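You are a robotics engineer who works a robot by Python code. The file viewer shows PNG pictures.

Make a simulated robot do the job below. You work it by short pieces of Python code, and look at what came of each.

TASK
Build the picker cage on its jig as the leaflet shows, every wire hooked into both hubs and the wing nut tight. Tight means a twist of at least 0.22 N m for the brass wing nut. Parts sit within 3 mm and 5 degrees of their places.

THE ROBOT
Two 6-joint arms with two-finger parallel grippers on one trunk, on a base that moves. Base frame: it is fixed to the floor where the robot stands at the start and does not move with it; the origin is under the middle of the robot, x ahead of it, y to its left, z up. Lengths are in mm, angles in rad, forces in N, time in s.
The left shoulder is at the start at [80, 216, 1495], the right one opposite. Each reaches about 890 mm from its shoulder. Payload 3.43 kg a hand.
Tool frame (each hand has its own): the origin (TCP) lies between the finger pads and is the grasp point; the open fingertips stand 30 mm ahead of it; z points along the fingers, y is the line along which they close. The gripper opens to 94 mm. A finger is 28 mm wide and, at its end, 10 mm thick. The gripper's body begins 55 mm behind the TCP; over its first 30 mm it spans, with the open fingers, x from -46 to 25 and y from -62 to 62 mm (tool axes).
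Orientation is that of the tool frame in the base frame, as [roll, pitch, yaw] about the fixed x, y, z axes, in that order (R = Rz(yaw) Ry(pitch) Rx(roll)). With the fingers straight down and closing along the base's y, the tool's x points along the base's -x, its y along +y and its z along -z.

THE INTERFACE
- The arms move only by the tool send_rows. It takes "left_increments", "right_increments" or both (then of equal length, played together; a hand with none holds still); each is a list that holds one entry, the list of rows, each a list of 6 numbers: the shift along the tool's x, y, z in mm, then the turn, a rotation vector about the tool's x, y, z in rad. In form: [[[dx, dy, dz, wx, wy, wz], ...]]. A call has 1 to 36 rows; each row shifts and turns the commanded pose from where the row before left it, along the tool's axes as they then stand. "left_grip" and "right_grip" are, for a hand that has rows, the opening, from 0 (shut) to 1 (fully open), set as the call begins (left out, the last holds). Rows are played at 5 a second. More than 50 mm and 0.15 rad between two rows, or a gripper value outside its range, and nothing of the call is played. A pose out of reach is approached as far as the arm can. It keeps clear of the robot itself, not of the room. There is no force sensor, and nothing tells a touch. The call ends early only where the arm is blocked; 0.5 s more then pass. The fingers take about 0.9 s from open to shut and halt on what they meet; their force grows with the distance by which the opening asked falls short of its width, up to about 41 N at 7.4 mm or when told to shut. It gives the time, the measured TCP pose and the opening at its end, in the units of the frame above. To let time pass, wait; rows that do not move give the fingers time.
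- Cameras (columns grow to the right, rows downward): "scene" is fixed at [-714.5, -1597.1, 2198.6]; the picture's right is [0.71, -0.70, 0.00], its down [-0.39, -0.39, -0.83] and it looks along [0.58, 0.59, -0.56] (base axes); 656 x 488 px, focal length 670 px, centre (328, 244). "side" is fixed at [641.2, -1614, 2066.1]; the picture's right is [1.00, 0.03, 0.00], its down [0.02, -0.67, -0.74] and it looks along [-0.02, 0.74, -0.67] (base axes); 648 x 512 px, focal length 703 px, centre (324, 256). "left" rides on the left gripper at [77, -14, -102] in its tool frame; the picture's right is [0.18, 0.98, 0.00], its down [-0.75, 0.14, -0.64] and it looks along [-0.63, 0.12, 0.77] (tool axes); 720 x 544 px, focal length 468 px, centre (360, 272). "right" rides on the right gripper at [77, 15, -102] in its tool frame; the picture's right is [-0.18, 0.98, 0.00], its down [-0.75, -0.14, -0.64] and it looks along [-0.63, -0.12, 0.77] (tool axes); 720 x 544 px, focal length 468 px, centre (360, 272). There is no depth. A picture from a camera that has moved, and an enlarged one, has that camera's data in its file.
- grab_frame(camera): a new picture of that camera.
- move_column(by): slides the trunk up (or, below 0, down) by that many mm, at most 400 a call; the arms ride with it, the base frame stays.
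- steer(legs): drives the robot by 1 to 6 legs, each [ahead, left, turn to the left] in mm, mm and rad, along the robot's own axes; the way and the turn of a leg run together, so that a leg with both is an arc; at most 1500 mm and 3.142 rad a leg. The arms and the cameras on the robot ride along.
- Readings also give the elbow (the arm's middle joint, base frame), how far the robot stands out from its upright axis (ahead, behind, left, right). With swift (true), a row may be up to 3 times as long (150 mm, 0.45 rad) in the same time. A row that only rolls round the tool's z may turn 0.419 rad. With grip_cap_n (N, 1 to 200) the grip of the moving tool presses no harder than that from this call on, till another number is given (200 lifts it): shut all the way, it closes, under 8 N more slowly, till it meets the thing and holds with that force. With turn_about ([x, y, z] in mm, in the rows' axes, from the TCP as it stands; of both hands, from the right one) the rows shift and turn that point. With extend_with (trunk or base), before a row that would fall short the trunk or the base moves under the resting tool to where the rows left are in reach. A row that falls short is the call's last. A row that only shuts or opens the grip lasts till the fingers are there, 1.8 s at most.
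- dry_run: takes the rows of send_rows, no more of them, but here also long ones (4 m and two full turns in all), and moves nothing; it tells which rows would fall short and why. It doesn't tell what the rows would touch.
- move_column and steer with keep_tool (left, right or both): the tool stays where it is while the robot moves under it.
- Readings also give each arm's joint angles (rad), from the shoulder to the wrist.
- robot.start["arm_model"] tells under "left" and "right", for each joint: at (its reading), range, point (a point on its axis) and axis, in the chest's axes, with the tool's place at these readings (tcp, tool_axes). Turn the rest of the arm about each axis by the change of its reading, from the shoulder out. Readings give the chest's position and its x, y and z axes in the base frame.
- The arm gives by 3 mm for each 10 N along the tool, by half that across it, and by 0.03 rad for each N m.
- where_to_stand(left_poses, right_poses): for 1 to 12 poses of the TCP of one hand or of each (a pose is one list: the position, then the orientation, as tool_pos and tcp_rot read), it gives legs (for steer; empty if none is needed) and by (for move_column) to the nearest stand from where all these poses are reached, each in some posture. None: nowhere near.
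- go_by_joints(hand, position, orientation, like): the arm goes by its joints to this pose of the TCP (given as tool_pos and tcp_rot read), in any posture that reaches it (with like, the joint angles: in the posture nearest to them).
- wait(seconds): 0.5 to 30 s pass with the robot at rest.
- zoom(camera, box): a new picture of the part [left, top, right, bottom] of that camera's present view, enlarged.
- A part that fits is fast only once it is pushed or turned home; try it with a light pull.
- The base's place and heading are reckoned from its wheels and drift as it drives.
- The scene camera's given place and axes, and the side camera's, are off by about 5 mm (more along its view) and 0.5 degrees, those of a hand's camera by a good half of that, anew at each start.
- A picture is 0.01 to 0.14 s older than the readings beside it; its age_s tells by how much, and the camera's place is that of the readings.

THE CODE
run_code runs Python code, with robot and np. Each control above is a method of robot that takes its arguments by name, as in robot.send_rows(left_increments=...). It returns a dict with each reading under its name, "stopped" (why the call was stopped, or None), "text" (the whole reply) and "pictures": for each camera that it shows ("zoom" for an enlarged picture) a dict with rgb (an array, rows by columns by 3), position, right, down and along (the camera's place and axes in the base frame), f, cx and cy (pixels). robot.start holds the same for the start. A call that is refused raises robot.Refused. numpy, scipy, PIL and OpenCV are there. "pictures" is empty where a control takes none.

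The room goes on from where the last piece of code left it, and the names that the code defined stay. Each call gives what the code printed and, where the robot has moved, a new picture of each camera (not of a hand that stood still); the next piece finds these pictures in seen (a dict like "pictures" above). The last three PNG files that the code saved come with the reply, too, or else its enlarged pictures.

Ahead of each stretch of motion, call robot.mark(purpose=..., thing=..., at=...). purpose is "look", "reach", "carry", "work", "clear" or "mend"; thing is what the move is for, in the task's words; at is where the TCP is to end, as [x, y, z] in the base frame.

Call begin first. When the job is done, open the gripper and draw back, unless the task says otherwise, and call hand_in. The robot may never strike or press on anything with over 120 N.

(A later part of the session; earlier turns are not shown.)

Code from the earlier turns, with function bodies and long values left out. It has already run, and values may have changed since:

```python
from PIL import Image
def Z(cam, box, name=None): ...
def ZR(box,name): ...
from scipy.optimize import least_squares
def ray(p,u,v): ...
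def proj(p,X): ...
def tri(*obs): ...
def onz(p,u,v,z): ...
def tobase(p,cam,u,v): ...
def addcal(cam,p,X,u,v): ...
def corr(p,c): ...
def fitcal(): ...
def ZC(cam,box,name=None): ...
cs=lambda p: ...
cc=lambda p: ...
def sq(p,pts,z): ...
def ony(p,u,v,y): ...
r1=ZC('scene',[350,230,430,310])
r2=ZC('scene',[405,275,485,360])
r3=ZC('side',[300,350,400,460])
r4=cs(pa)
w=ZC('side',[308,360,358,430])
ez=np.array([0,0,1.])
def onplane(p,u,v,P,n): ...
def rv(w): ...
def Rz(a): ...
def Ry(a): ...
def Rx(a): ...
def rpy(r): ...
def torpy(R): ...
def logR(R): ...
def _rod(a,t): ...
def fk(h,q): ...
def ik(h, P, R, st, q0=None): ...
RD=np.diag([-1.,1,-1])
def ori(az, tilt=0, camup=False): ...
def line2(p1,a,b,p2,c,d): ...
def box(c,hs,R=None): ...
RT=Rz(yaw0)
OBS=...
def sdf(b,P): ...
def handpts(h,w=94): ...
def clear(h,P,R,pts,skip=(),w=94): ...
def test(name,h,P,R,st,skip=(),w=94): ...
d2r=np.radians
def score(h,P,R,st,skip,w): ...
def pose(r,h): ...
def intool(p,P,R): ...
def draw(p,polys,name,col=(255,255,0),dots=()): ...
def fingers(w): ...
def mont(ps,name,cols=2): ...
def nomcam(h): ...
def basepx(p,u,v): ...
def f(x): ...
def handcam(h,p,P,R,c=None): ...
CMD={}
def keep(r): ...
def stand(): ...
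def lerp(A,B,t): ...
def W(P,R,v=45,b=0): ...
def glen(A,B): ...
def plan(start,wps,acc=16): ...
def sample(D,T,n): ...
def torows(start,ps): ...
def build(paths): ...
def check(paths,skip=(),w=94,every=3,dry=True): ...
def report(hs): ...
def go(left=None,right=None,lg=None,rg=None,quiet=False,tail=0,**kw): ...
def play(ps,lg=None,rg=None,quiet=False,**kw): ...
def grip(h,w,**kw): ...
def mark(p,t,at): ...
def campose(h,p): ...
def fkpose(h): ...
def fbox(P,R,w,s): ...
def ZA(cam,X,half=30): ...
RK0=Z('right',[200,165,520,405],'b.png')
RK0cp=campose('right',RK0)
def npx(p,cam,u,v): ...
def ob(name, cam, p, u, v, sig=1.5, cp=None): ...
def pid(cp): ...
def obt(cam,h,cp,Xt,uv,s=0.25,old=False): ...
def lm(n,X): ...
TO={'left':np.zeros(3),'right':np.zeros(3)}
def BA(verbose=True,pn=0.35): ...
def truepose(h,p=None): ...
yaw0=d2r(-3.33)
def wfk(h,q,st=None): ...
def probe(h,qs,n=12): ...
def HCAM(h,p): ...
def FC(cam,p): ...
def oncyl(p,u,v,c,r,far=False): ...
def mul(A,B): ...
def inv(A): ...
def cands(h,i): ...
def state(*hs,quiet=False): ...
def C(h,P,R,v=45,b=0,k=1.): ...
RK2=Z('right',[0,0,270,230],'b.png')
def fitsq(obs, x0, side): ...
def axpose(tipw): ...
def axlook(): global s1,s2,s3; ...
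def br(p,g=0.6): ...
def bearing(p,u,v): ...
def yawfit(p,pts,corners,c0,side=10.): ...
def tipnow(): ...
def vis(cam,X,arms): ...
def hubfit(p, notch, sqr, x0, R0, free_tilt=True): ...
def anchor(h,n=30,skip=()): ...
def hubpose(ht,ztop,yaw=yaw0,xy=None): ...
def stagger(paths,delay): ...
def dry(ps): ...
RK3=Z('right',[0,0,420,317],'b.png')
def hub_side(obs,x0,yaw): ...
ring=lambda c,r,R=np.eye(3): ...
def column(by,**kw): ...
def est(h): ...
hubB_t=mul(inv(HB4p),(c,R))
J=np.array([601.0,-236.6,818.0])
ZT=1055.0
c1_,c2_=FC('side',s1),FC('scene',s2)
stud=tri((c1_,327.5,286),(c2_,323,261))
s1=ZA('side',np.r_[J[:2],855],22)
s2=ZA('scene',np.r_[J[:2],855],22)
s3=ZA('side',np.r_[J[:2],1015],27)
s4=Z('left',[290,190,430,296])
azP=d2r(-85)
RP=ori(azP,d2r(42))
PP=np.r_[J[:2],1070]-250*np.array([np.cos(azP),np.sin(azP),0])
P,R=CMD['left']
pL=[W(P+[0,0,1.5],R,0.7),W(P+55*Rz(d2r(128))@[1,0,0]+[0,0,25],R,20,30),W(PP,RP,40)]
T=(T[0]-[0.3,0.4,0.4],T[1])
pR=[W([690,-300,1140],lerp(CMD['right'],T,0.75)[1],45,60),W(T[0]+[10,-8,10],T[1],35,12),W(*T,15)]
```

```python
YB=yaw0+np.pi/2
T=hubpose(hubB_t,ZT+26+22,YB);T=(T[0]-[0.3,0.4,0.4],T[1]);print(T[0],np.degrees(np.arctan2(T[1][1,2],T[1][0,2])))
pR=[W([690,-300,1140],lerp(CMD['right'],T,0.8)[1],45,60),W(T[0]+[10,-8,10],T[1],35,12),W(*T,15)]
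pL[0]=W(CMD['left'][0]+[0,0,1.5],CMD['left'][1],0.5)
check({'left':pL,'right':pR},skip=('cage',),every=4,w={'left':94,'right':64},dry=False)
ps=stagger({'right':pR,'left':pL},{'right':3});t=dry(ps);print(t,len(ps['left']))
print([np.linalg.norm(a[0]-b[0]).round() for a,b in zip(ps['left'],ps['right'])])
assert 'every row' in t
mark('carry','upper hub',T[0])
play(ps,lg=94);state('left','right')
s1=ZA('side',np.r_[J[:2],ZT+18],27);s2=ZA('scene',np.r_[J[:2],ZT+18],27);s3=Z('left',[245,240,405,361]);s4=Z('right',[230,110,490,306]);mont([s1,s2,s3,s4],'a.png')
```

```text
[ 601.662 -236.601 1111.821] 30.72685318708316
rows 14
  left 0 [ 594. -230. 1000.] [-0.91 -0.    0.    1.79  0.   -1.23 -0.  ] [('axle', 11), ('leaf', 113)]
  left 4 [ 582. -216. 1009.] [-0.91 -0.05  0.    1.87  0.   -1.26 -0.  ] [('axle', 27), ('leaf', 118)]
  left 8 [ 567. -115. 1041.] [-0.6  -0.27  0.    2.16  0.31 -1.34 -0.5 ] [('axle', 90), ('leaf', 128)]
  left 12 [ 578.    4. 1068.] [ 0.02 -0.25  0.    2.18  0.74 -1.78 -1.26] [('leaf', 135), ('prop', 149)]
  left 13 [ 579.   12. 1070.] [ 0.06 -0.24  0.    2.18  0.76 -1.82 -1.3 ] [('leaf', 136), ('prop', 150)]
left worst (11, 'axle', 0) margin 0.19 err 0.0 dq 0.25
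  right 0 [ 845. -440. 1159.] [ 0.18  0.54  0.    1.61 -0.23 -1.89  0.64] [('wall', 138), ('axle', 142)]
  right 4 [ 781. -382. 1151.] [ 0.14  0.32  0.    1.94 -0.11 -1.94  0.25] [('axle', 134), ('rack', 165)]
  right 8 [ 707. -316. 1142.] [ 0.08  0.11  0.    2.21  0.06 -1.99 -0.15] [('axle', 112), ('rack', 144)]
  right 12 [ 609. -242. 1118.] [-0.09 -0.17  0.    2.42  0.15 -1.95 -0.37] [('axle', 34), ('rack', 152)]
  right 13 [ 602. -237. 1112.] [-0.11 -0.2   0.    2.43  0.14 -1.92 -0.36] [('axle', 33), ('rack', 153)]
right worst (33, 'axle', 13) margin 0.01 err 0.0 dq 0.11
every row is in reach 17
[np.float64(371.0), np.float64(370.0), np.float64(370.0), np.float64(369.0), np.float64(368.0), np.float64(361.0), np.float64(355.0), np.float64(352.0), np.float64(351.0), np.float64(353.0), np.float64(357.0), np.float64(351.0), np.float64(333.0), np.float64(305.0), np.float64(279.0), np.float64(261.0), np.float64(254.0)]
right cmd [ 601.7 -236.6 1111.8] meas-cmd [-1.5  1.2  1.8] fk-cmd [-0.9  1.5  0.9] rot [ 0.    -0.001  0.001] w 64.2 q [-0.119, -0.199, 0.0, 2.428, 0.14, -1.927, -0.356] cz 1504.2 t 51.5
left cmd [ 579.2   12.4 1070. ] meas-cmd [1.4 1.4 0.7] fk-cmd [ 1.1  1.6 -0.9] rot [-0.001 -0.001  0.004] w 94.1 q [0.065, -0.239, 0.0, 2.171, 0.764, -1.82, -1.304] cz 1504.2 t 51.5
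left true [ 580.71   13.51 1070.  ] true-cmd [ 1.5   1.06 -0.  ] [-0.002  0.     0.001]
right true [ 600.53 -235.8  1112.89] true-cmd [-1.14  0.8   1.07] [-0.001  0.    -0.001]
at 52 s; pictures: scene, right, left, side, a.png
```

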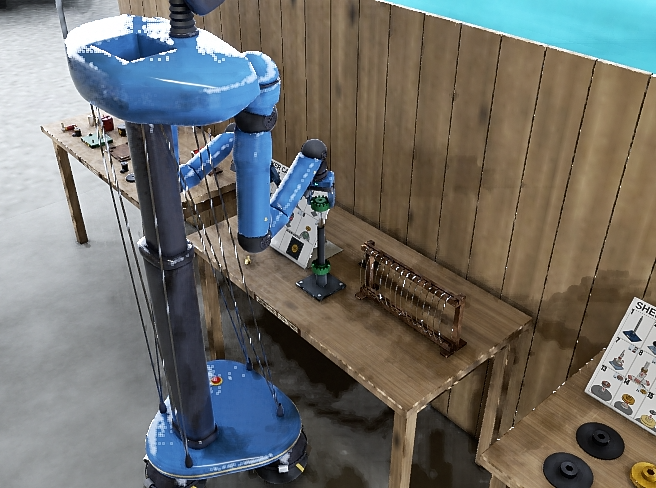

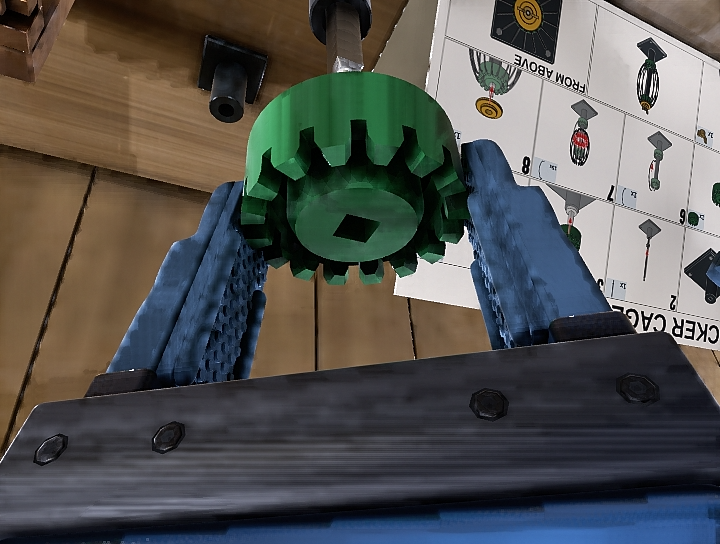

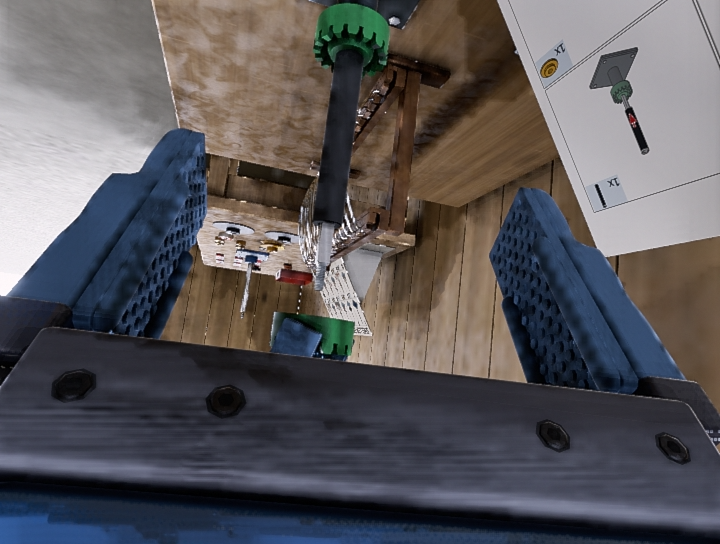

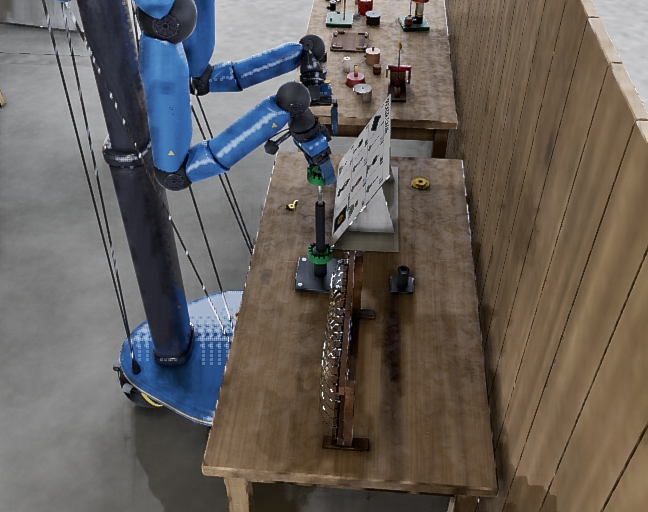

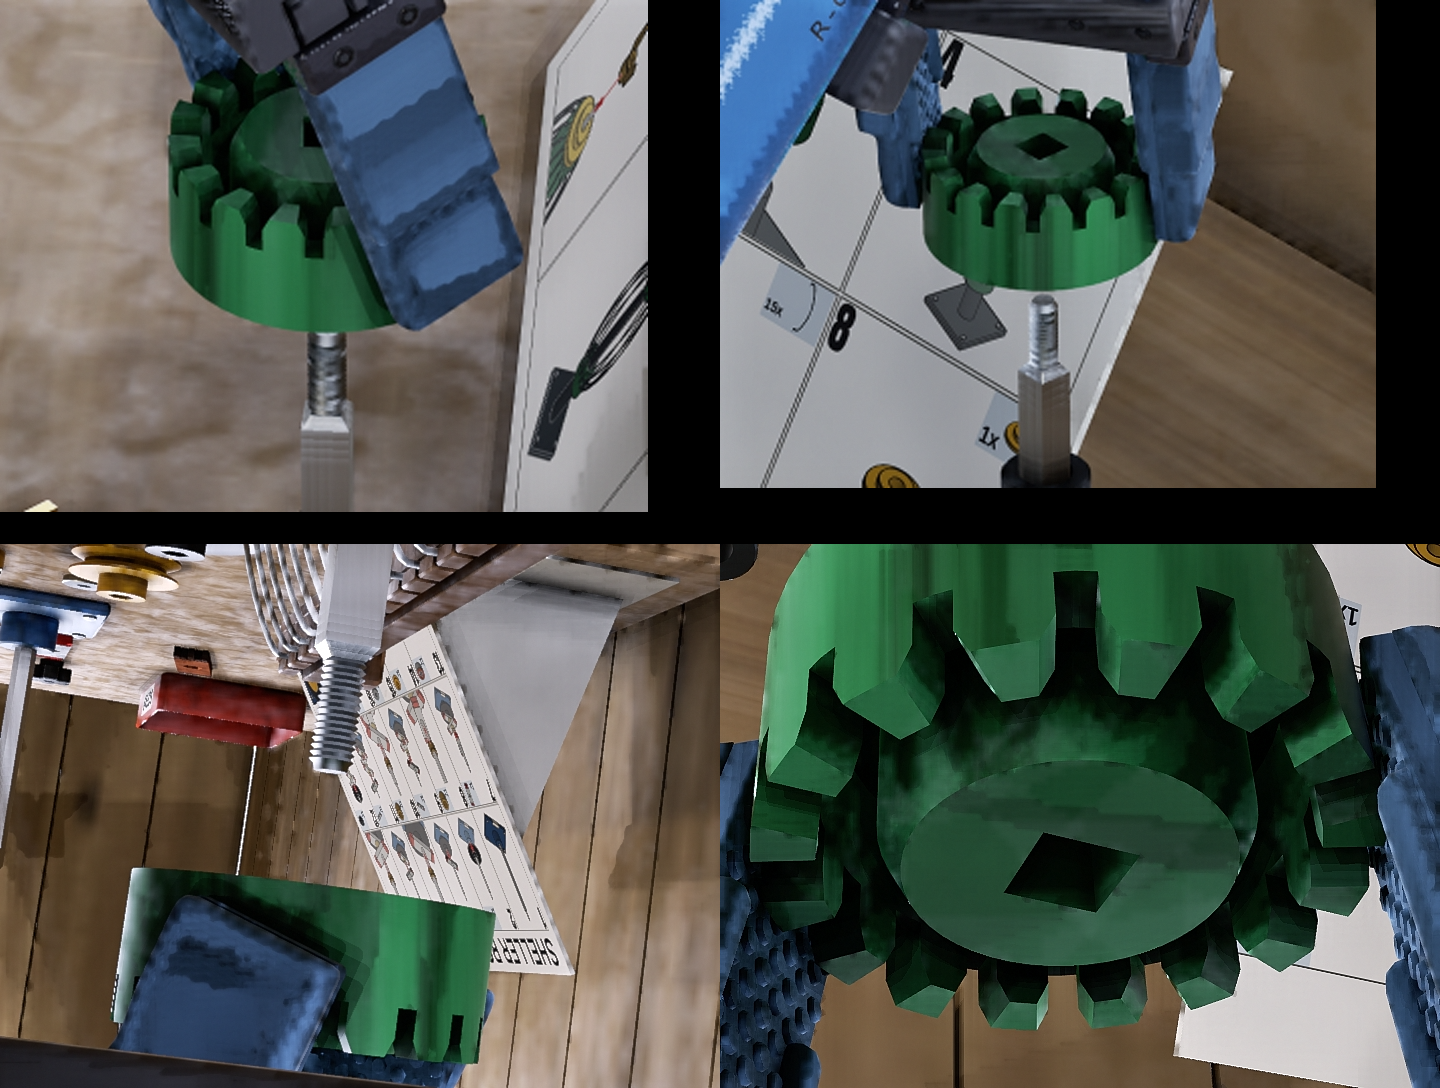

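```python
c1_,c2_=FC('side',s1),FC('scene',s2)
def hubfix(obs,x0,yaw,extra=()):
    def f(x):
        r=[proj(p,x[:3]+Rz(x[3])@[32*np.cos(k*np.pi/8),32*np.sin(k*np.pi/8),-8.0])-[u,v] for p,k,u,v in obs]
        return np.concatenate(r+[proj(p,x[:3]+Rz(x[3])@np.array(X,float))-[u,v] for p,X,u,v in extra])
    r=least_squares(f,np.r_[x0,yaw],x_scale=[1,1,1,.03]);return r.x[:3],np.degrees(r.x[3]),np.round(r.fun,1)
Hc=mul(CMD['right'],hubB_t)
hb=hubfix([(c1_,12,314,257),(c1_,11,254,247),(c1_,10,205,225),(c2_,10,314.5,231),(c2_,11,359,228),(c2_,9,270,224),(c2_,12,397,216)],Hc[0],yaw0,[(c2_,[0,0,0],322.5,146),(c1_,[-5.27,-5.27,0],303,147)]);print(Hc[0],hb)
sh=fitsq([(c1_,(-1,-1),301,430),(c1_,(1,-1),350,431),(c2_,(-1,-1),323,385),(c2_,(-1,1),298,371),(c2_,(1,-1),349,370)],np.r_[J[:2],1032],10.);print('shoulder',sh)
p=HCAM('left',s3);print([onplane(p,*uv,J,[0,1,0]) for uv in((133,323),(494,368),(330,227))])
```

```text
[ 600.7 -237.  1102.6] (array([ 602.144, -235.9  , 1102.342]), np.float64(-4.270442819301698), array([ 0.5,  0.8,  0.2,  0.2,  1. , -1.1, -1.7,  0.5,  0.5,  0.7, -2.3,  1. ,  3.6,  1. ,  0.7, -0.9, -1.4, -1.7]))
shoulder (array([ 600.997, -236.495, 1032.084]), np.float64(0.3574673994073926), array([ 0.1,  0.4, -0.1, -0.2,  0.2, -0.7, -0.6, -0.3,  0.3,  0.7]))
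[array([ 569.95 , -236.6  , 1077.122]), array([ 634.731, -236.6  , 1076.55 ]), array([ 601.803, -236.6  , 1055.556])]
at 52 s; pictures: none, as the robot has not moved
```

```python
P,R=CMD['right'];P=P+[-0.8,-0.5,0];R=Rz(d2r(0.5))@R
mark('carry','upper hub',P+[0,0,-76])
go(right=[W(P+[0,0,-14],R,8),W(P+[0,0,-37],R,7),W(P+[0,0,-51],R,3.5)]);state('right')
assert est('right')[0][2]-CMD['right'][0][2]<3
go(right=[W(P+[0,0,-68],R,7),W(P+[0,0,-77.5],R,3.5)]);state('right')
s1=ZA('side',np.r_[J[:2],1025],27);s2=ZA('scene',np.r_[J[:2],1025],27);s3=Z('left',[245,190,405,311]);s4=Z('right',[230,110,490,306]);mont([s1,s2,s3,s4],'a.png')
```

```text
right cmd [ 600.9 -237.1 1060.8] meas-cmd [-0.8 -0.5  2.2] fk-cmd [-0.1  0.2  1.5] rot [ 0.001  0.001 -0.002] w 64.2 q [-0.11, -0.271, 0.0, 2.313, 0.138, -1.744, -0.394] cz 1504.2 t 53.9
right true [ 598.15 -237.8  1061.22] true-cmd [-2.71 -0.7   0.4 ] [-0.001  0.002 -0.001]
right cmd [ 600.9 -237.1 1034.3] meas-cmd [0.1 0.4 2.5] fk-cmd [-0.4  0.1  2.2] rot [-0.     0.    -0.003] w 64.2 q [-0.11, -0.297, 0.0, 2.248, 0.136, -1.653, -0.408] cz 1504.3 t 55.3
right true [ 600.25 -236.91 1037.06] true-cmd [-0.61  0.2   2.74] [ 0.001  0.001 -0.002]
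at 55 s; pictures: scene, right, side, a.png
```

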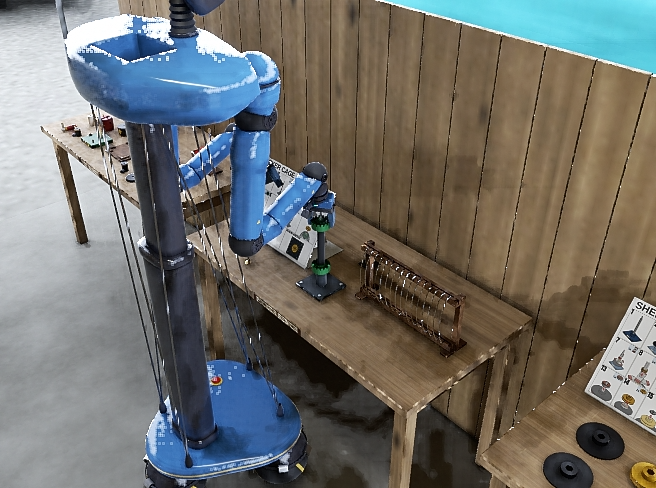

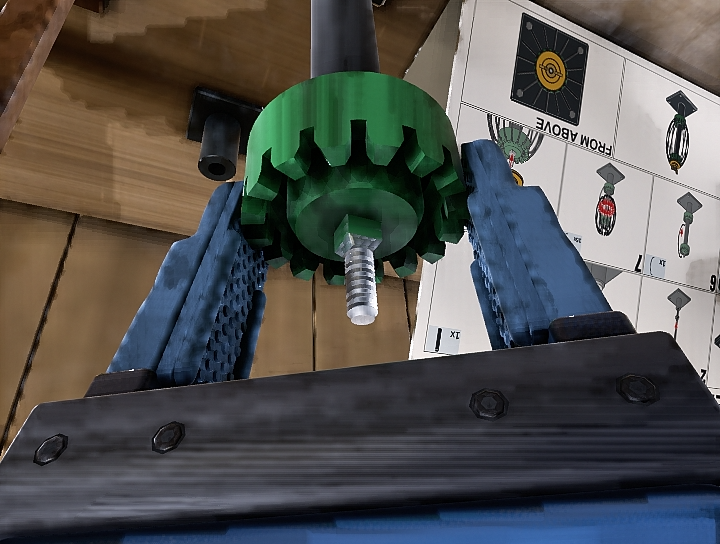

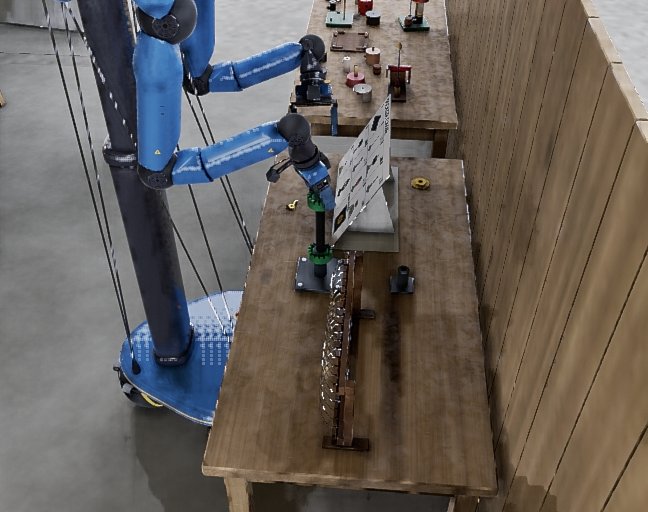

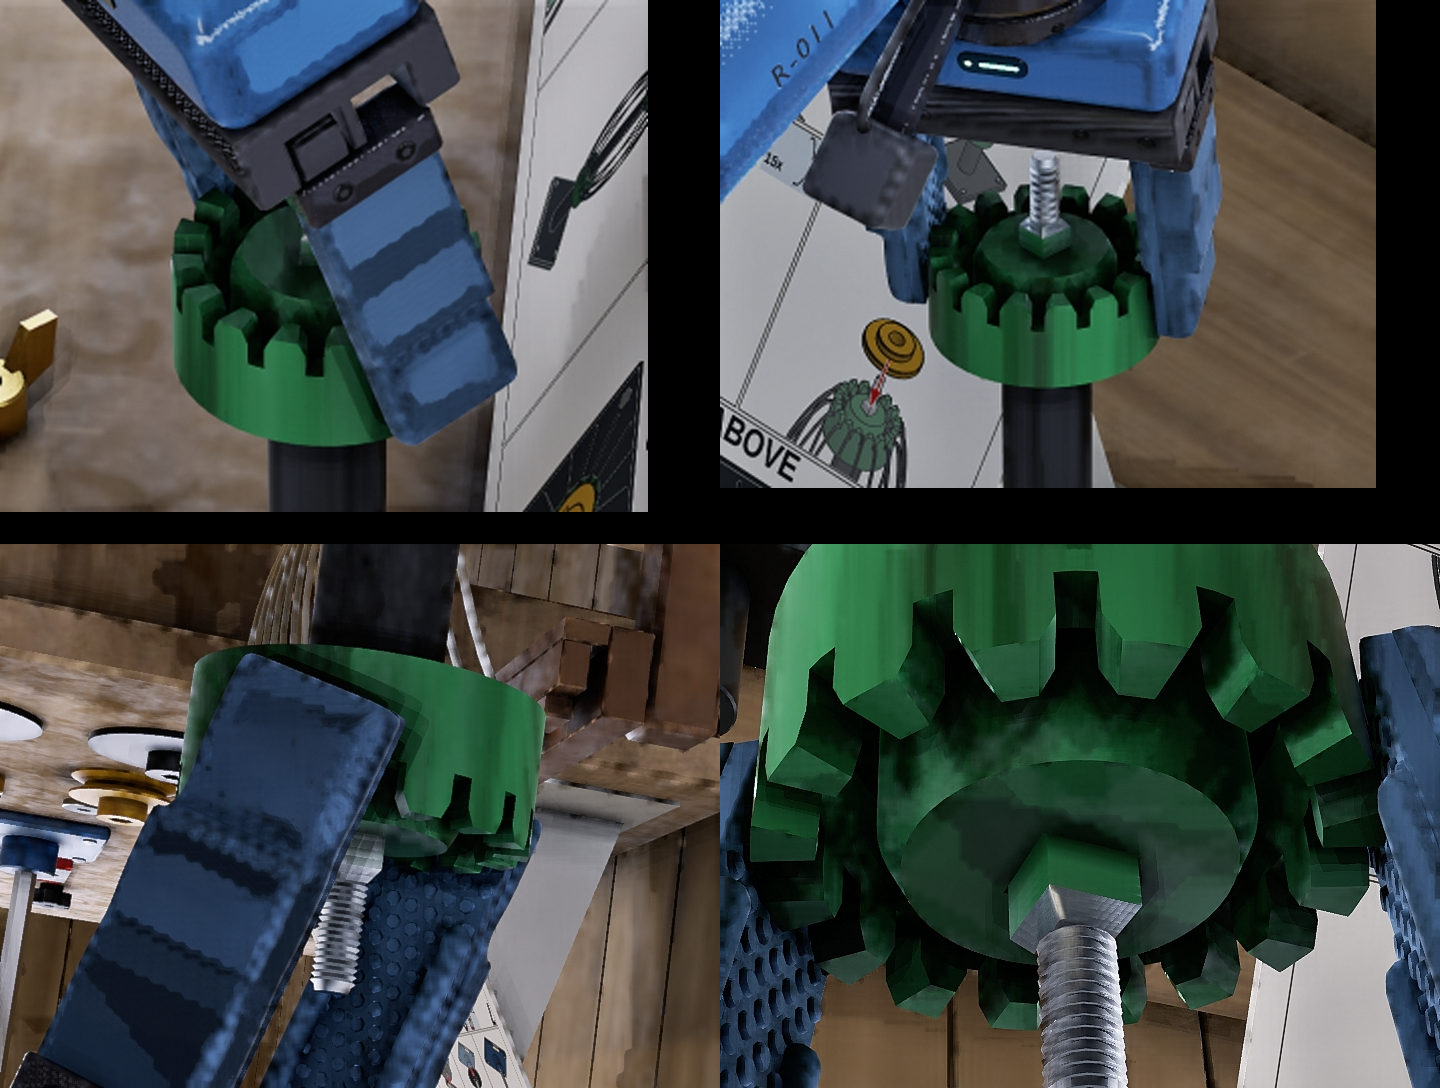

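```python
c1_,c2_=FC('side',s1),FC('scene',s2)
print('hubB',hubfix([(c1_,12,314,376),(c1_,11,255,366),(c1_,10,207,344),(c2_,10,318,330),(c2_,11,361,327),(c2_,9,274,324),(c2_,12,399,315)],np.r_[J[:2],1026],yaw0))
ex=np.array([np.cos(yaw0),np.sin(yaw0),0]);ey=np.array([-np.sin(yaw0),np.cos(yaw0),0])
ws=FC('side',w);rk=FC('side',r4);sc1=FC('scene',r1);sc2=FC('scene',r2);sd3=FC('side',r3)
print(tri((sc1,190,116),(rk,470,196)),tri((sc2,349,132),(sd3,240,121)))
def wshape(bow=26.0,n=25,rh=21.7,rc=35.5,hk=10,pw=1.0):
    t=np.linspace(0,1,n);return np.array([[rh,-hk],[rh,0]]+[[rc+bow*np.sin(np.pi*a)**pw,-176*a] for a in t]+[[rh,-176],[rh,-176-hk]])
def wire3(H,out,sh=None):
    sh=wshape() if sh is None else sh;return np.array(H)+(sh[:,:1]-21.7)*np.array(out)+sh[:,1:]*ez
H16=np.array([651.5,-741.,958.7]);pitch=23.
def rackw(i): return H16+(16-i)*pitch*ey
pRK0=handcam('right',RK0,RK0cp[0]+RK0cp[1]@TO['right'],RK0cp[1]);pRK2=HCAM('right',RK2);pRK3=HCAM('right',RK3)
def ov(p,polys,col=(255,255,0)):
    draw(p,polys,'/tmp/t.png',col);return np.array(Image.open('/tmp/t.png'))
WS=[wire3(rackw(i),-ex) for i in range(1,17)]
mont([ov(pRK0,WS),ov(pRK2,WS[:7]),ov(ws,WS[11:]),ov(sc1,WS[:9])],'a.png')
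```

```text
hubB (array([ 600.868, -236.714, 1026.156]), np.float64(-2.7318848567693954), array([ 0. , -0.8,  0.1, -0.6,  0.2, -1.5, -1.3,  1.4,  1.4,  0.8, -1.9,  1.3,  3.1,  0.2]))
(array([ 658.944, -396.882,  959.031]), [0.23, 0.23]) (array([ 637.016, -742.479,  960.999]), [0.36, 0.36])
at 55 s; pictures: t.png, a.png
```

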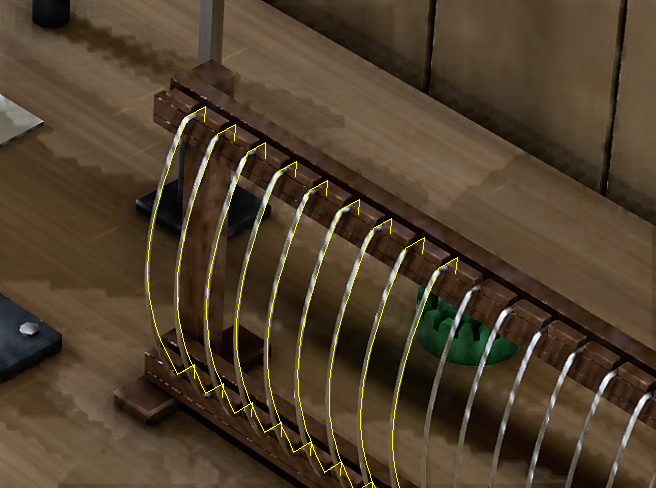

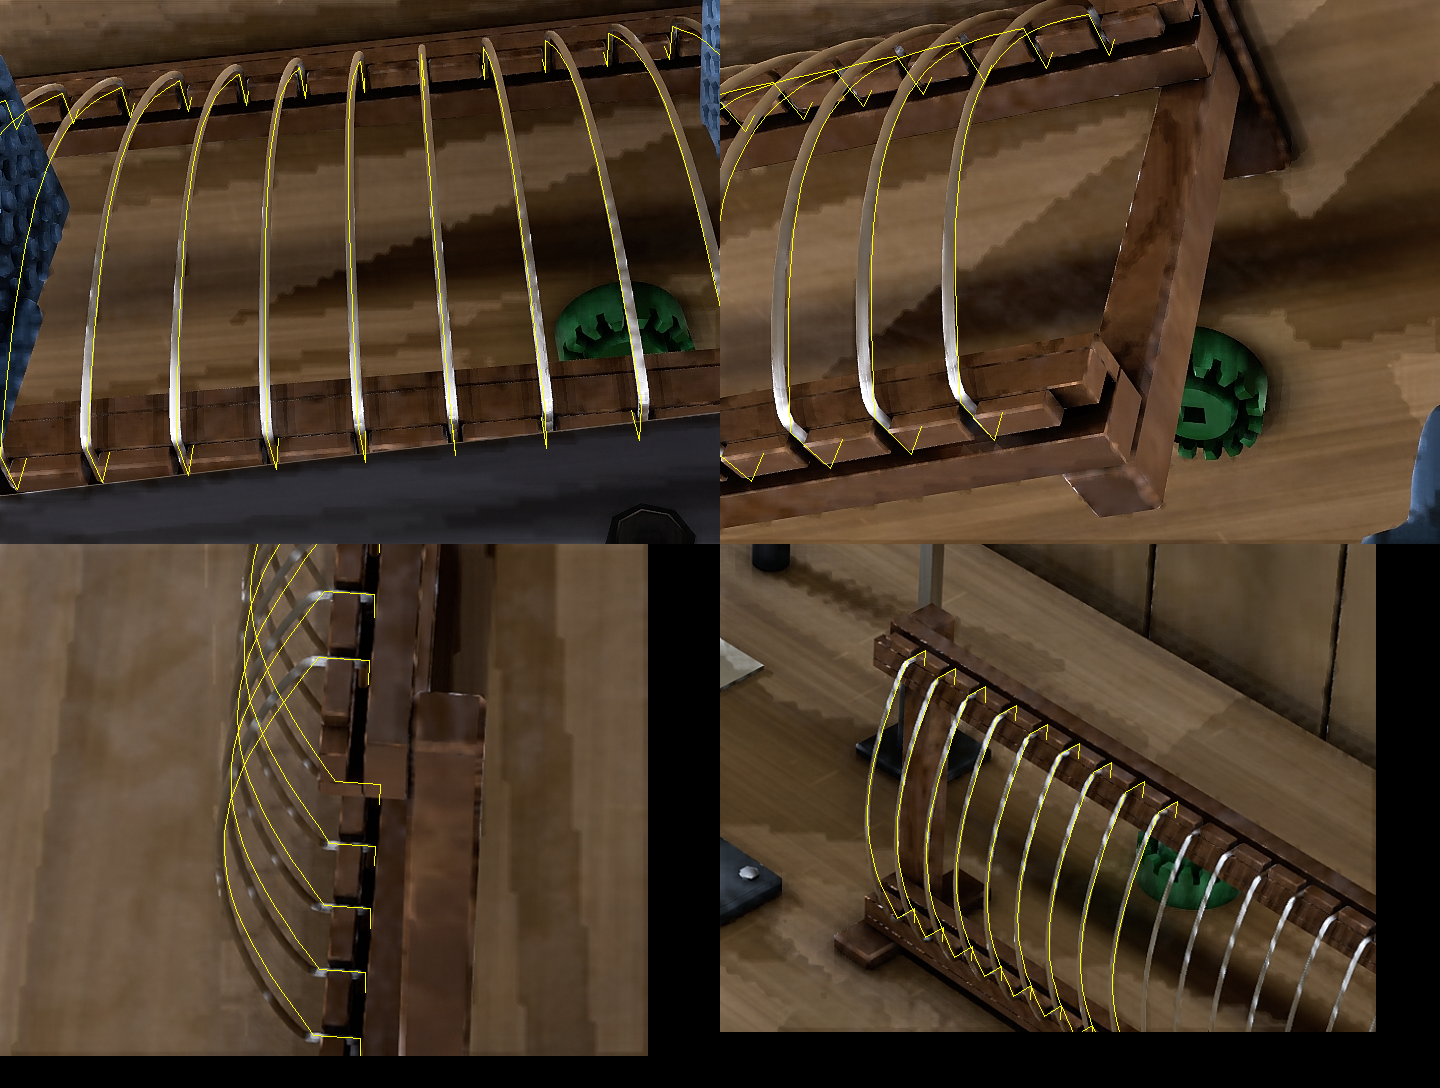

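```python
def wshape(bow=26.0,rc=35.5,pw=2.0,rh=21.7,hk=9,n=41):
    t=np.linspace(0,1,n);return np.array([[rh,-hk],[rh,0]]+[[rc+bow*(1-abs(2*a-1)**pw),-176*a] for a in t]+[[rh,-176],[rh,-176-hk]])
def dpoly(uv,Q):
    A,B=Q[:-1],Q[1:];d=B-A;t=np.clip(((uv-A)*d).sum(1)/np.maximum((d*d).sum(1),1e-9),0,1);E=uv-(A+t[:,None]*d);i=np.argmin((E*E).sum(1))
    return np.linalg.norm(E[i])*np.sign(d[i,0]*E[i,1]-d[i,1]*E[i,0])
CV=[(ws,16,uv) for uv in[(362,132),(335,118),(295,127),(270,160),(250,195),(232,233),(222,280),(219,325),(227,370),(246,420),(270,458),(292,484),(318,493)]]
CV+=[(pRK2,1,uv) for uv in[(280,42),(252,105),(235,180),(228,260),(231,340),(237,390)]]+[(pRK2,2,uv) for uv in[(143,300),(150,405),(162,145)]]+[(pRK2,3,uv) for uv in[(58,320),(64,420),(72,200)]]
for uv in[(87,430),(176,430),(266,430),(358,420),(451,420),(547,410),(643,400),(94,300),(181,260),(265,260),(351,250),(436,230),(523,230),(614,220),(701,180),(422,60),(130,150),(200,125),(590,115)]:
    i=min(range(1,17),key=lambda i:abs(dpoly(np.array(uv,float),proj(pRK0,wire3(rackw(i),-ex,wshape())))));CV.append((pRK0,i,uv))
CV+=[(sc1,1,uv) for uv in[(162,180),(149,270),(158,345)]]+[(sc2,16,uv) for uv in[(325,180),(300,265),(296,340)]]
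def f(x):
    sh=wshape(x[4],x[5],x[6]);e1=Rz(x[3])[:,0];e2=Rz(x[3])[:,1];r=[]
    for p,i,uv in CV:
        Wp=wire3(x[:3]+(16-i)*x[7]*e2,-e1,sh);r.append(dpoly(np.array(uv,float),proj(p,Wp))*np.linalg.norm(Wp[20]-p['position'])/p['f'])
    Wp=proj(ws,wire3(x[:3],-e1,sh));r+=list((Wp[1]-[362,120])/3.5)+list((Wp[2]-[309,117])/3.5)+list((Wp[-3]-[309,493])/3.5)
    return np.array(r+[(x[7]-23)/0.2,(x[3]-yaw0)/0.003])
r=least_squares(f,np.r_[H16,yaw0,26,35.5,2,23],x_scale=[1,1,1,.003,1,1,.2,.1]);print(r.x,np.degrees(r.x[3]),np.round(r.fun,1),[c[1] for c in CV])
RKX=r.x.copy();SH=wshape(*RKX[4:7]);H16=RKX[:3].copy();pitch=RKX[7];ex,ey=Rz(RKX[3])[:,0],Rz(RKX[3])[:,1]
print(np.round(SH[2:23:2],1).T,rackw(1))
```

```text
[ 649.459 -741.01   957.615   -0.058   24.537   36.098    2.227   23.034] -3.346275551170602 [ 0.   0.   0.7 -0.1 -0.8 -0.3 -0.1  0.6  0.5  0.8  0.9  0.9 -0.5 -0.8 -0.1  0.4  0.   0.   0.2  0.1 -0.  -0.6 -0.3 -0.5 -0.1  0.3  0.3 -0.4 -0.2
 -0.5  0.1  0.2  0.1  0.2  0.2  0.4  0.2 -0.3  0.4  2.   0.1  2.  -0.4  0.8 -0.5 -1.4 -1.2 -0.3 -0.2 -0.9  0.  -0.1  0.  -0.2 -1.1  0.2  0.2 -0.1] [16, 16, 16, 16, 16, 16, 16, 16, 16, 16, 16, 16, 16, 1, 1, 1, 1, 1, 1, 2, 2, 2, 3, 3, 3, 11, 10, 9, 8, 7, 6, 5, 11, 10, 9, 8, 7, 6, 5, 4, 7, 11, 10, 5, 1, 1, 1, 16, 16, 16]
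[[ 36.1  41.2  45.7  49.5  52.8  55.4  57.4  59.   60.   60.5  60.6]
 [ -0.   -8.8 -17.6 -26.4 -35.2 -44.  -52.8 -61.6 -70.4 -79.2 -88. ]] [ 669.626 -396.093  957.615]
at 55 s; pictures: none, as the robot has not moved
```

```python
GR,GZ=43.3,-42.0
def outv(phi): return np.array([np.cos(phi),np.sin(phi),0.])
def wori(phi): return Rz(phi-np.pi)@RD
PHR=np.pi+RKX[3]
def wtcp(H,phi,o=0,u=0,lat=0): return np.array(H)+(GR+o)*outv(phi)+[0,0,GZ+u]+lat*wori(phi)[:,1]
OBS['cage']=box([601,-236.6,925],[30,30,102]);OBS['axle']=box([601,-236.6,936],[5,5,119]);OBS['rack']=box([668,-570,858],[18,200,108],RT)
P,R=CMD['right']
pre=wtcp(rackw(1),PHR,20,70)
pR=[W(P+[0,0,1.5],R,0.5),W(P+55*outv(d2r(211))+[0,0,22],R,20,25),W([545,-345,1025],ori(d2r(10),d2r(8)),35,40),W(pre,wori(PHR),30)]
check({'right':pR},every=2,w=84)
```

```text
rows 13
  right 0 [ 601. -237. 1035.] [-0.11 -0.3   0.    2.24  0.14 -1.65 -0.41] [('cage', 3), ('axle', 34)]
  right 2 [ 601. -237. 1036.] [-0.11 -0.3   0.    2.25  0.14 -1.65 -0.41] [('cage', 3), ('axle', 35)]
  right 4 [ 579. -250. 1046.] [-0.06 -0.36  0.    2.32  0.15 -1.67 -0.46] [('cage', 4), ('axle', 35)]
  right 6 [ 552. -284. 1049.] [ 0.07 -0.42  0.    2.38  0.15 -1.72 -0.49] [('cage', 19), ('axle', 44)]
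  right 8 [ 549. -336. 1028.] [ 0.22 -0.37  0.    2.3   0.07 -1.79 -0.42] [('cage', 21), ('axle', 54)]
  right 10 [ 583. -375. 1000.] [ 0.29 -0.2   0.    2.09  0.02 -1.84 -0.31] [('wires', 31), ('cage', 51)]
  right 12 [ 606. -392.  986.] [ 0.31 -0.11  0.    1.95 -0.   -1.84 -0.25] [('wires', 12), ('rack', 40)]
right worst (2, 'cage', 3) margin 0.16 err 0.0 dq 0.11
every row is in reach
at 55 s; pictures: scene, side
```

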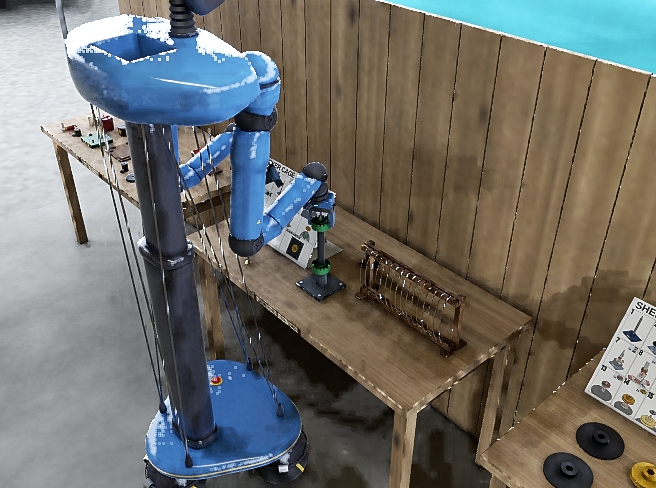

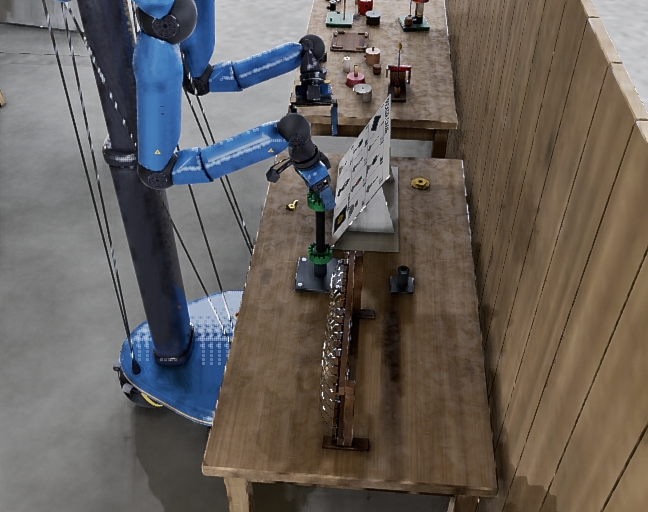

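```python
mark('reach','wire 1',wtcp(rackw(1),PHR))
go(right=pR,rg=82);state('right')
eW=est('right');print(eW[0]-CMD['right'][0],logR(eW[1]@CMD['right'][1].T))
k1=Z('right',[200,40,520,282]);k2=Z('right',[270,220,450,356])
WS=[wire3(rackw(i),-ex,SH) for i in range(1,5)]
q1,q2=handcam('right',k1,*eW),handcam('right',k2,*eW)
mont([k1,k2,ov(q1,WS),ov(q2,WS)],'a.png')
s1=ZA('side',np.r_[J[:2],1020],22);s2=ZA('scene',np.r_[J[:2],1020],22);s3=Z('left',[245,195,405,316]);s4=Z('left',[280,0,440,121]);mont([s1,s2,s3,s4],'b.png')
```

```text
right cmd [ 606.4 -392.4  985.6] meas-cmd [ 0.2 -0.1  3.1] fk-cmd [-0.3 -0.   2.3] rot [ 0.004  0.008 -0.   ] w 82.2 q [0.309, -0.103, 0.0, 1.955, 0.0, -1.859, -0.251] cz 1504.3 t 58.8
right true [ 606.29 -391.6   986.74] true-cmd [-0.15  0.8   1.12] [ 0.002  0.006 -0.002]
[-0.097  0.223  2.17 ] [ 0.003  0.007 -0.001]
at 59 s; pictures: scene, right, side, t.png, a.png, b.png
```

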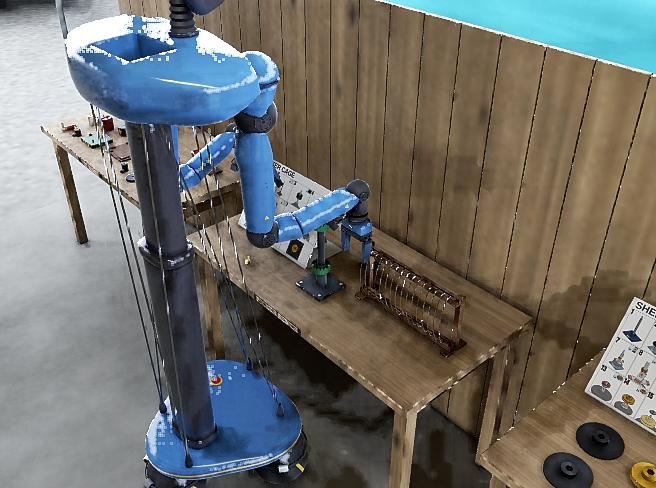

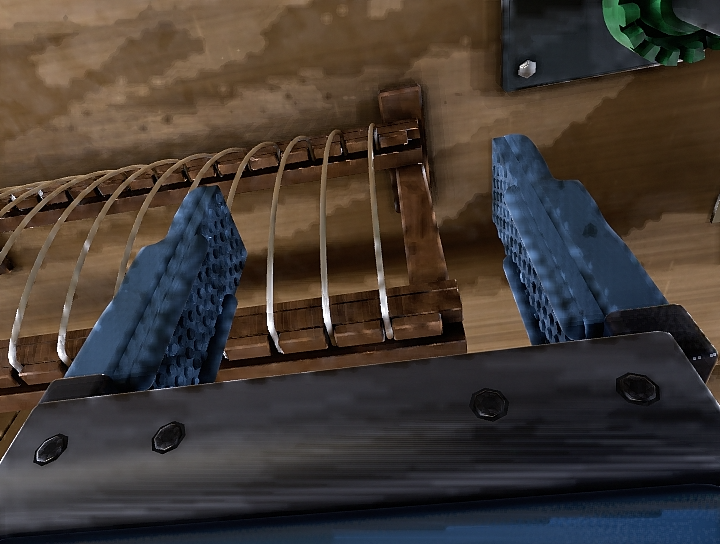

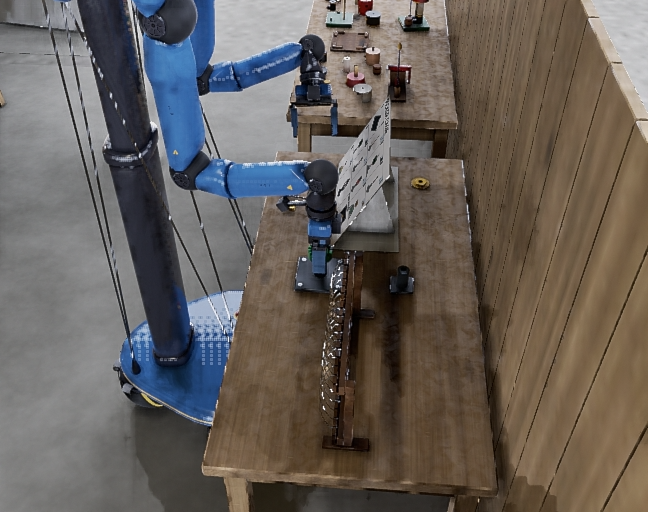

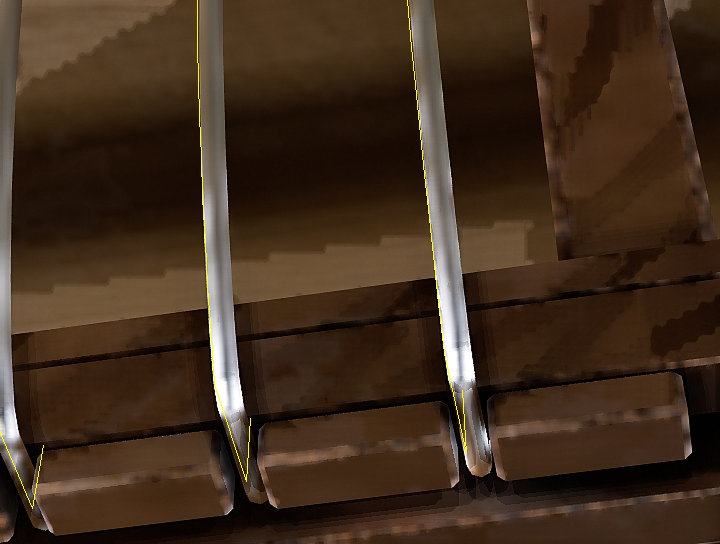

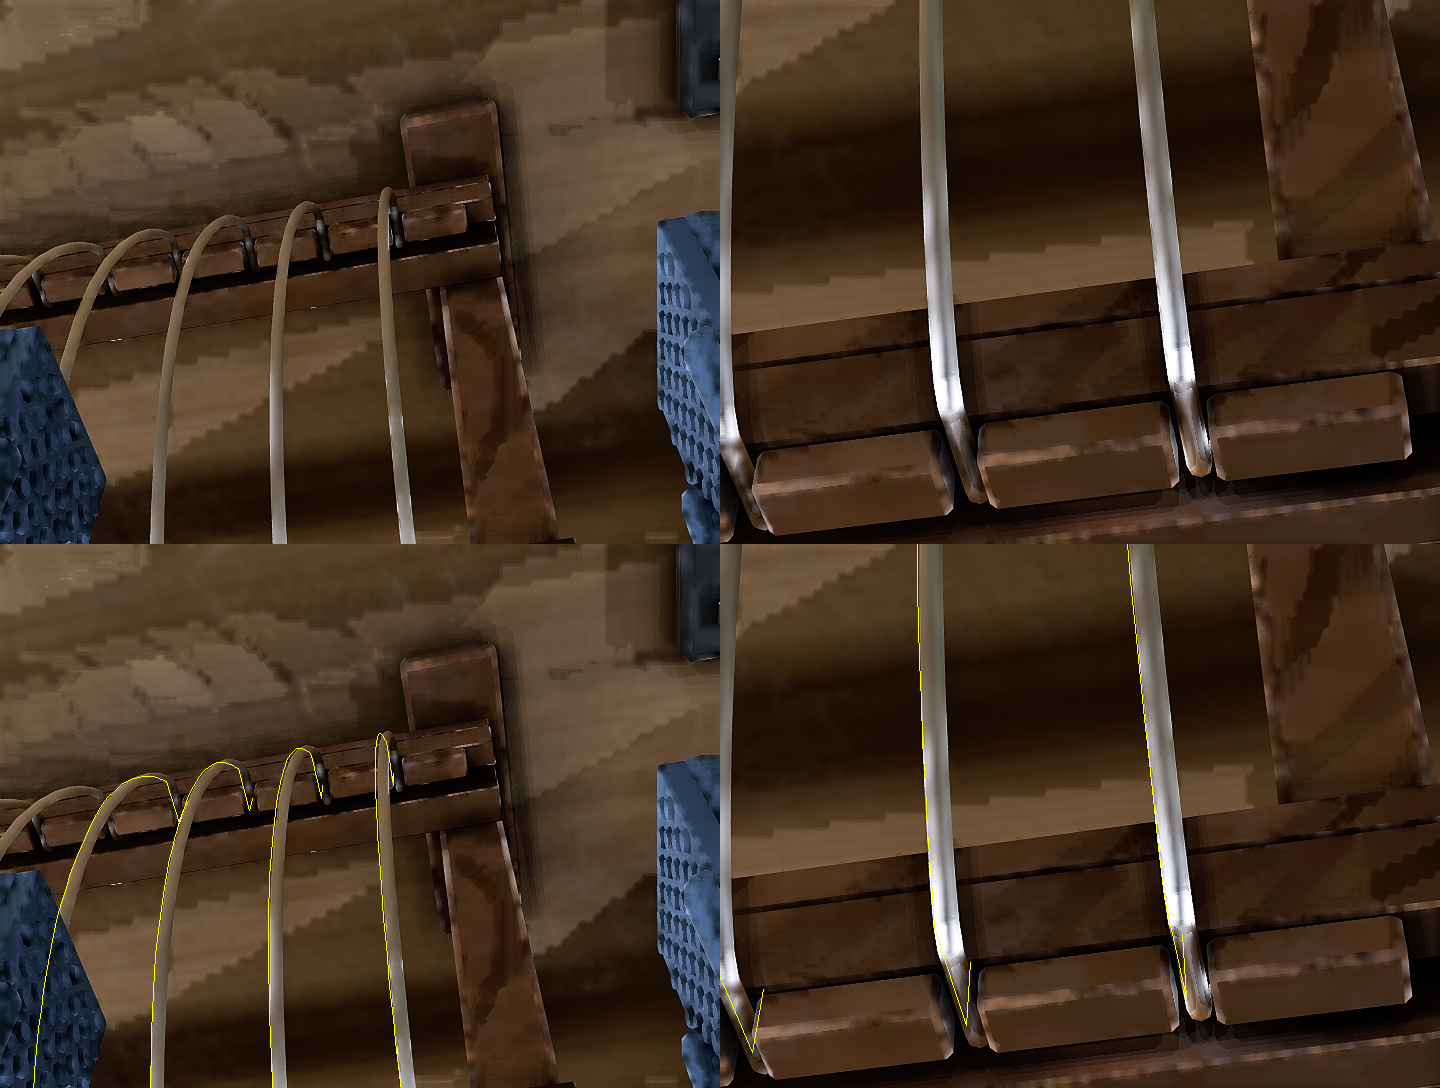

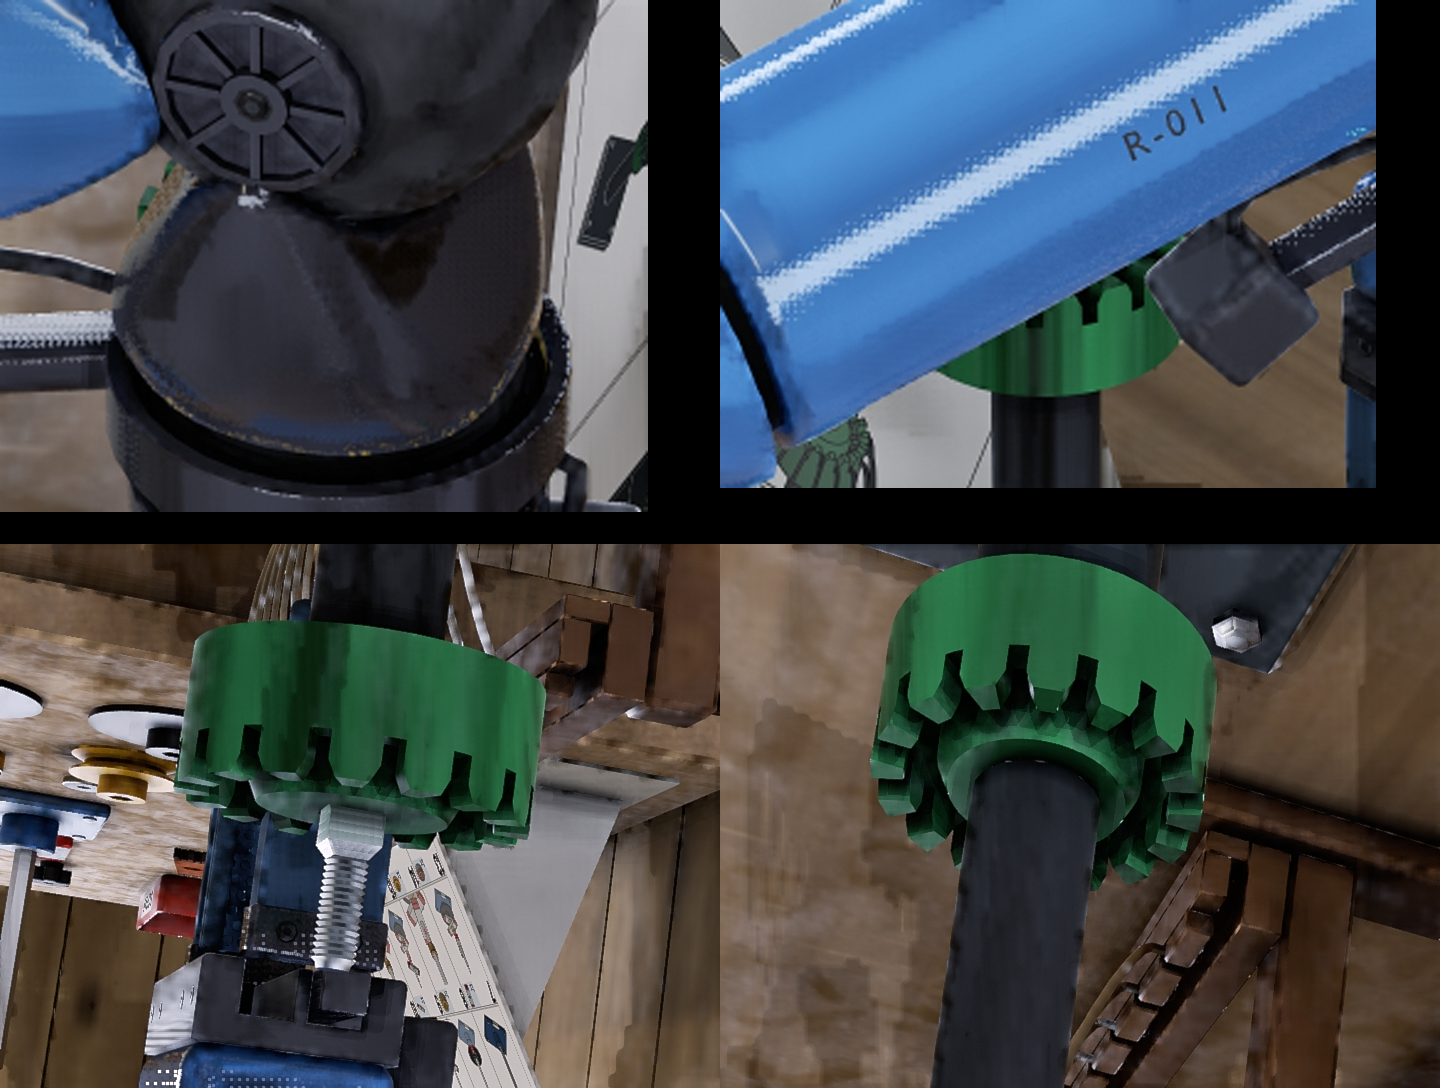

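```python
CV2=[(q2,1,uv) for uv in[(422,5),(436,150),(452,300)]]+[(q2,2,uv) for uv in[(210,5),(214,200),(226,380)]]+[(q1,1,uv) for uv in[(408,540),(392,400),(385,260)]]+[(q1,2,uv) for uv in[(279,540),(278,370),(285,260)]]+[(q1,3,uv) for uv in[(157,540),(170,340),(200,238)]]+[(q1,4,uv) for uv in[(70,355),(105,262)]]
PT2=[(q2,1,2,(461,385)),(q2,1,1,(480,464)),(q2,2,2,(232,413)),(q2,2,1,(257,492)),(q2,3,2,(12,440)),(q2,3,1,(43,520)),(q1,1,-2,(398,243)),(q1,2,-2,(324,256)),(q1,3,-2,(253,267))]
def f(x):
    sh=wshape(x[3],x[4],RKX[6]);r=[];Rr=rv(x[5:8])
    Wf=lambda i:x[:3]+(wire3(-(i-1)*pitch*ey,-ex,sh))@Rr.T
    for p,i,uv in CV2: Wp=Wf(i);r.append(dpoly(np.array(uv,float),proj(p,Wp))*np.linalg.norm(Wp[20]-p['position'])/p['f'])
    for p,i,k,uv in PT2: X=Wf(i)[k];r+=list((proj(p,X)-uv)*np.linalg.norm(X-p['position'])/p['f'])
    return np.array(r+list(x[5:8]/0.008)+[(x[3]-24.5)/1.5,(x[4]-36.1)/1.5])
r=least_squares(f,np.r_[rackw(1),24.5,36.1,0,0,0],x_scale=[1,1,1,1,1,.003,.003,.003]);print(r.x,r.x[:3]-rackw(1),np.round(r.fun,1))
pU,pD=HCAM('left',s3),HCAM('left',s4)
for p,z,L in((pU,1026.2,[(203,186),(252,180),(320,183),(394,194),(464,209),(511,226)]),(pD,850.3,[(184,134),(233,108),(299,101),(367,113),(428,141),(468,181)])):
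    print([oncyl(p,u,v,np.r_[J[:2],0],32) for u,v in L])
    print(hubfix([(p,k,u,v) for k,(u,v) in zip((7,6,5,4,3,2),L)],np.r_[J[:2],z],yaw0))
```

```text
[ 669.517 -394.767  959.946   25.349   34.709   -0.001    0.003   -0.003] [-0.109  1.326  2.331] [ 0.1  0.  -0.1  0.1 -0.2 -0.2 -0.1 -0.3  0.5 -0.3  0.6  0.4 -0.1 -0.3 -0.5  0.4 -0.6  0.1 -0.7  0.1  0.4 -0.2 -0.4  0.1  0.4 -0.8 -0.2 -0.1  0.3
 -0.  -0.1  0.3 -0.3 -0.   0.2 -0.1  0.4 -0.3  0.6 -0.9]
[(np.float64(149.97), np.float64(1020.25)), (np.float64(129.24), np.float64(1019.65)), (np.float64(107.22), np.float64(1019.45)), (np.float64(84.84), np.float64(1019.46)), (np.float64(60.68), np.float64(1019.13)), (np.float64(35.67), np.float64(1018.73))]
(array([ 602.429, -233.345, 1028.129]), np.float64(-1.9605935157177259), array([ 0.4, -1.3, -0.3,  0.5, -0.3,  0.6,  0.8, -0.2, -1.2,  0. ,  0.6,  0.4]))
[(np.float64(150.11), np.float64(844.67)), (np.float64(129.22), np.float64(843.38)), (np.float64(106.8), np.float64(842.9)), (np.float64(84.63), np.float64(842.59)), (np.float64(61.38), np.float64(842.07)), (np.float64(37.59), np.float64(841.67))]
(array([ 602.216, -235.871,  851.305]), np.float64(-3.026729357758238), array([ 0.3, -1.8,  0.1,  0.6, -1.1,  0.8,  0.1,  0.6, -0.4,  0.6,  1. , -0.9]))
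at 59 s; pictures: none, as the robot has not moved
```

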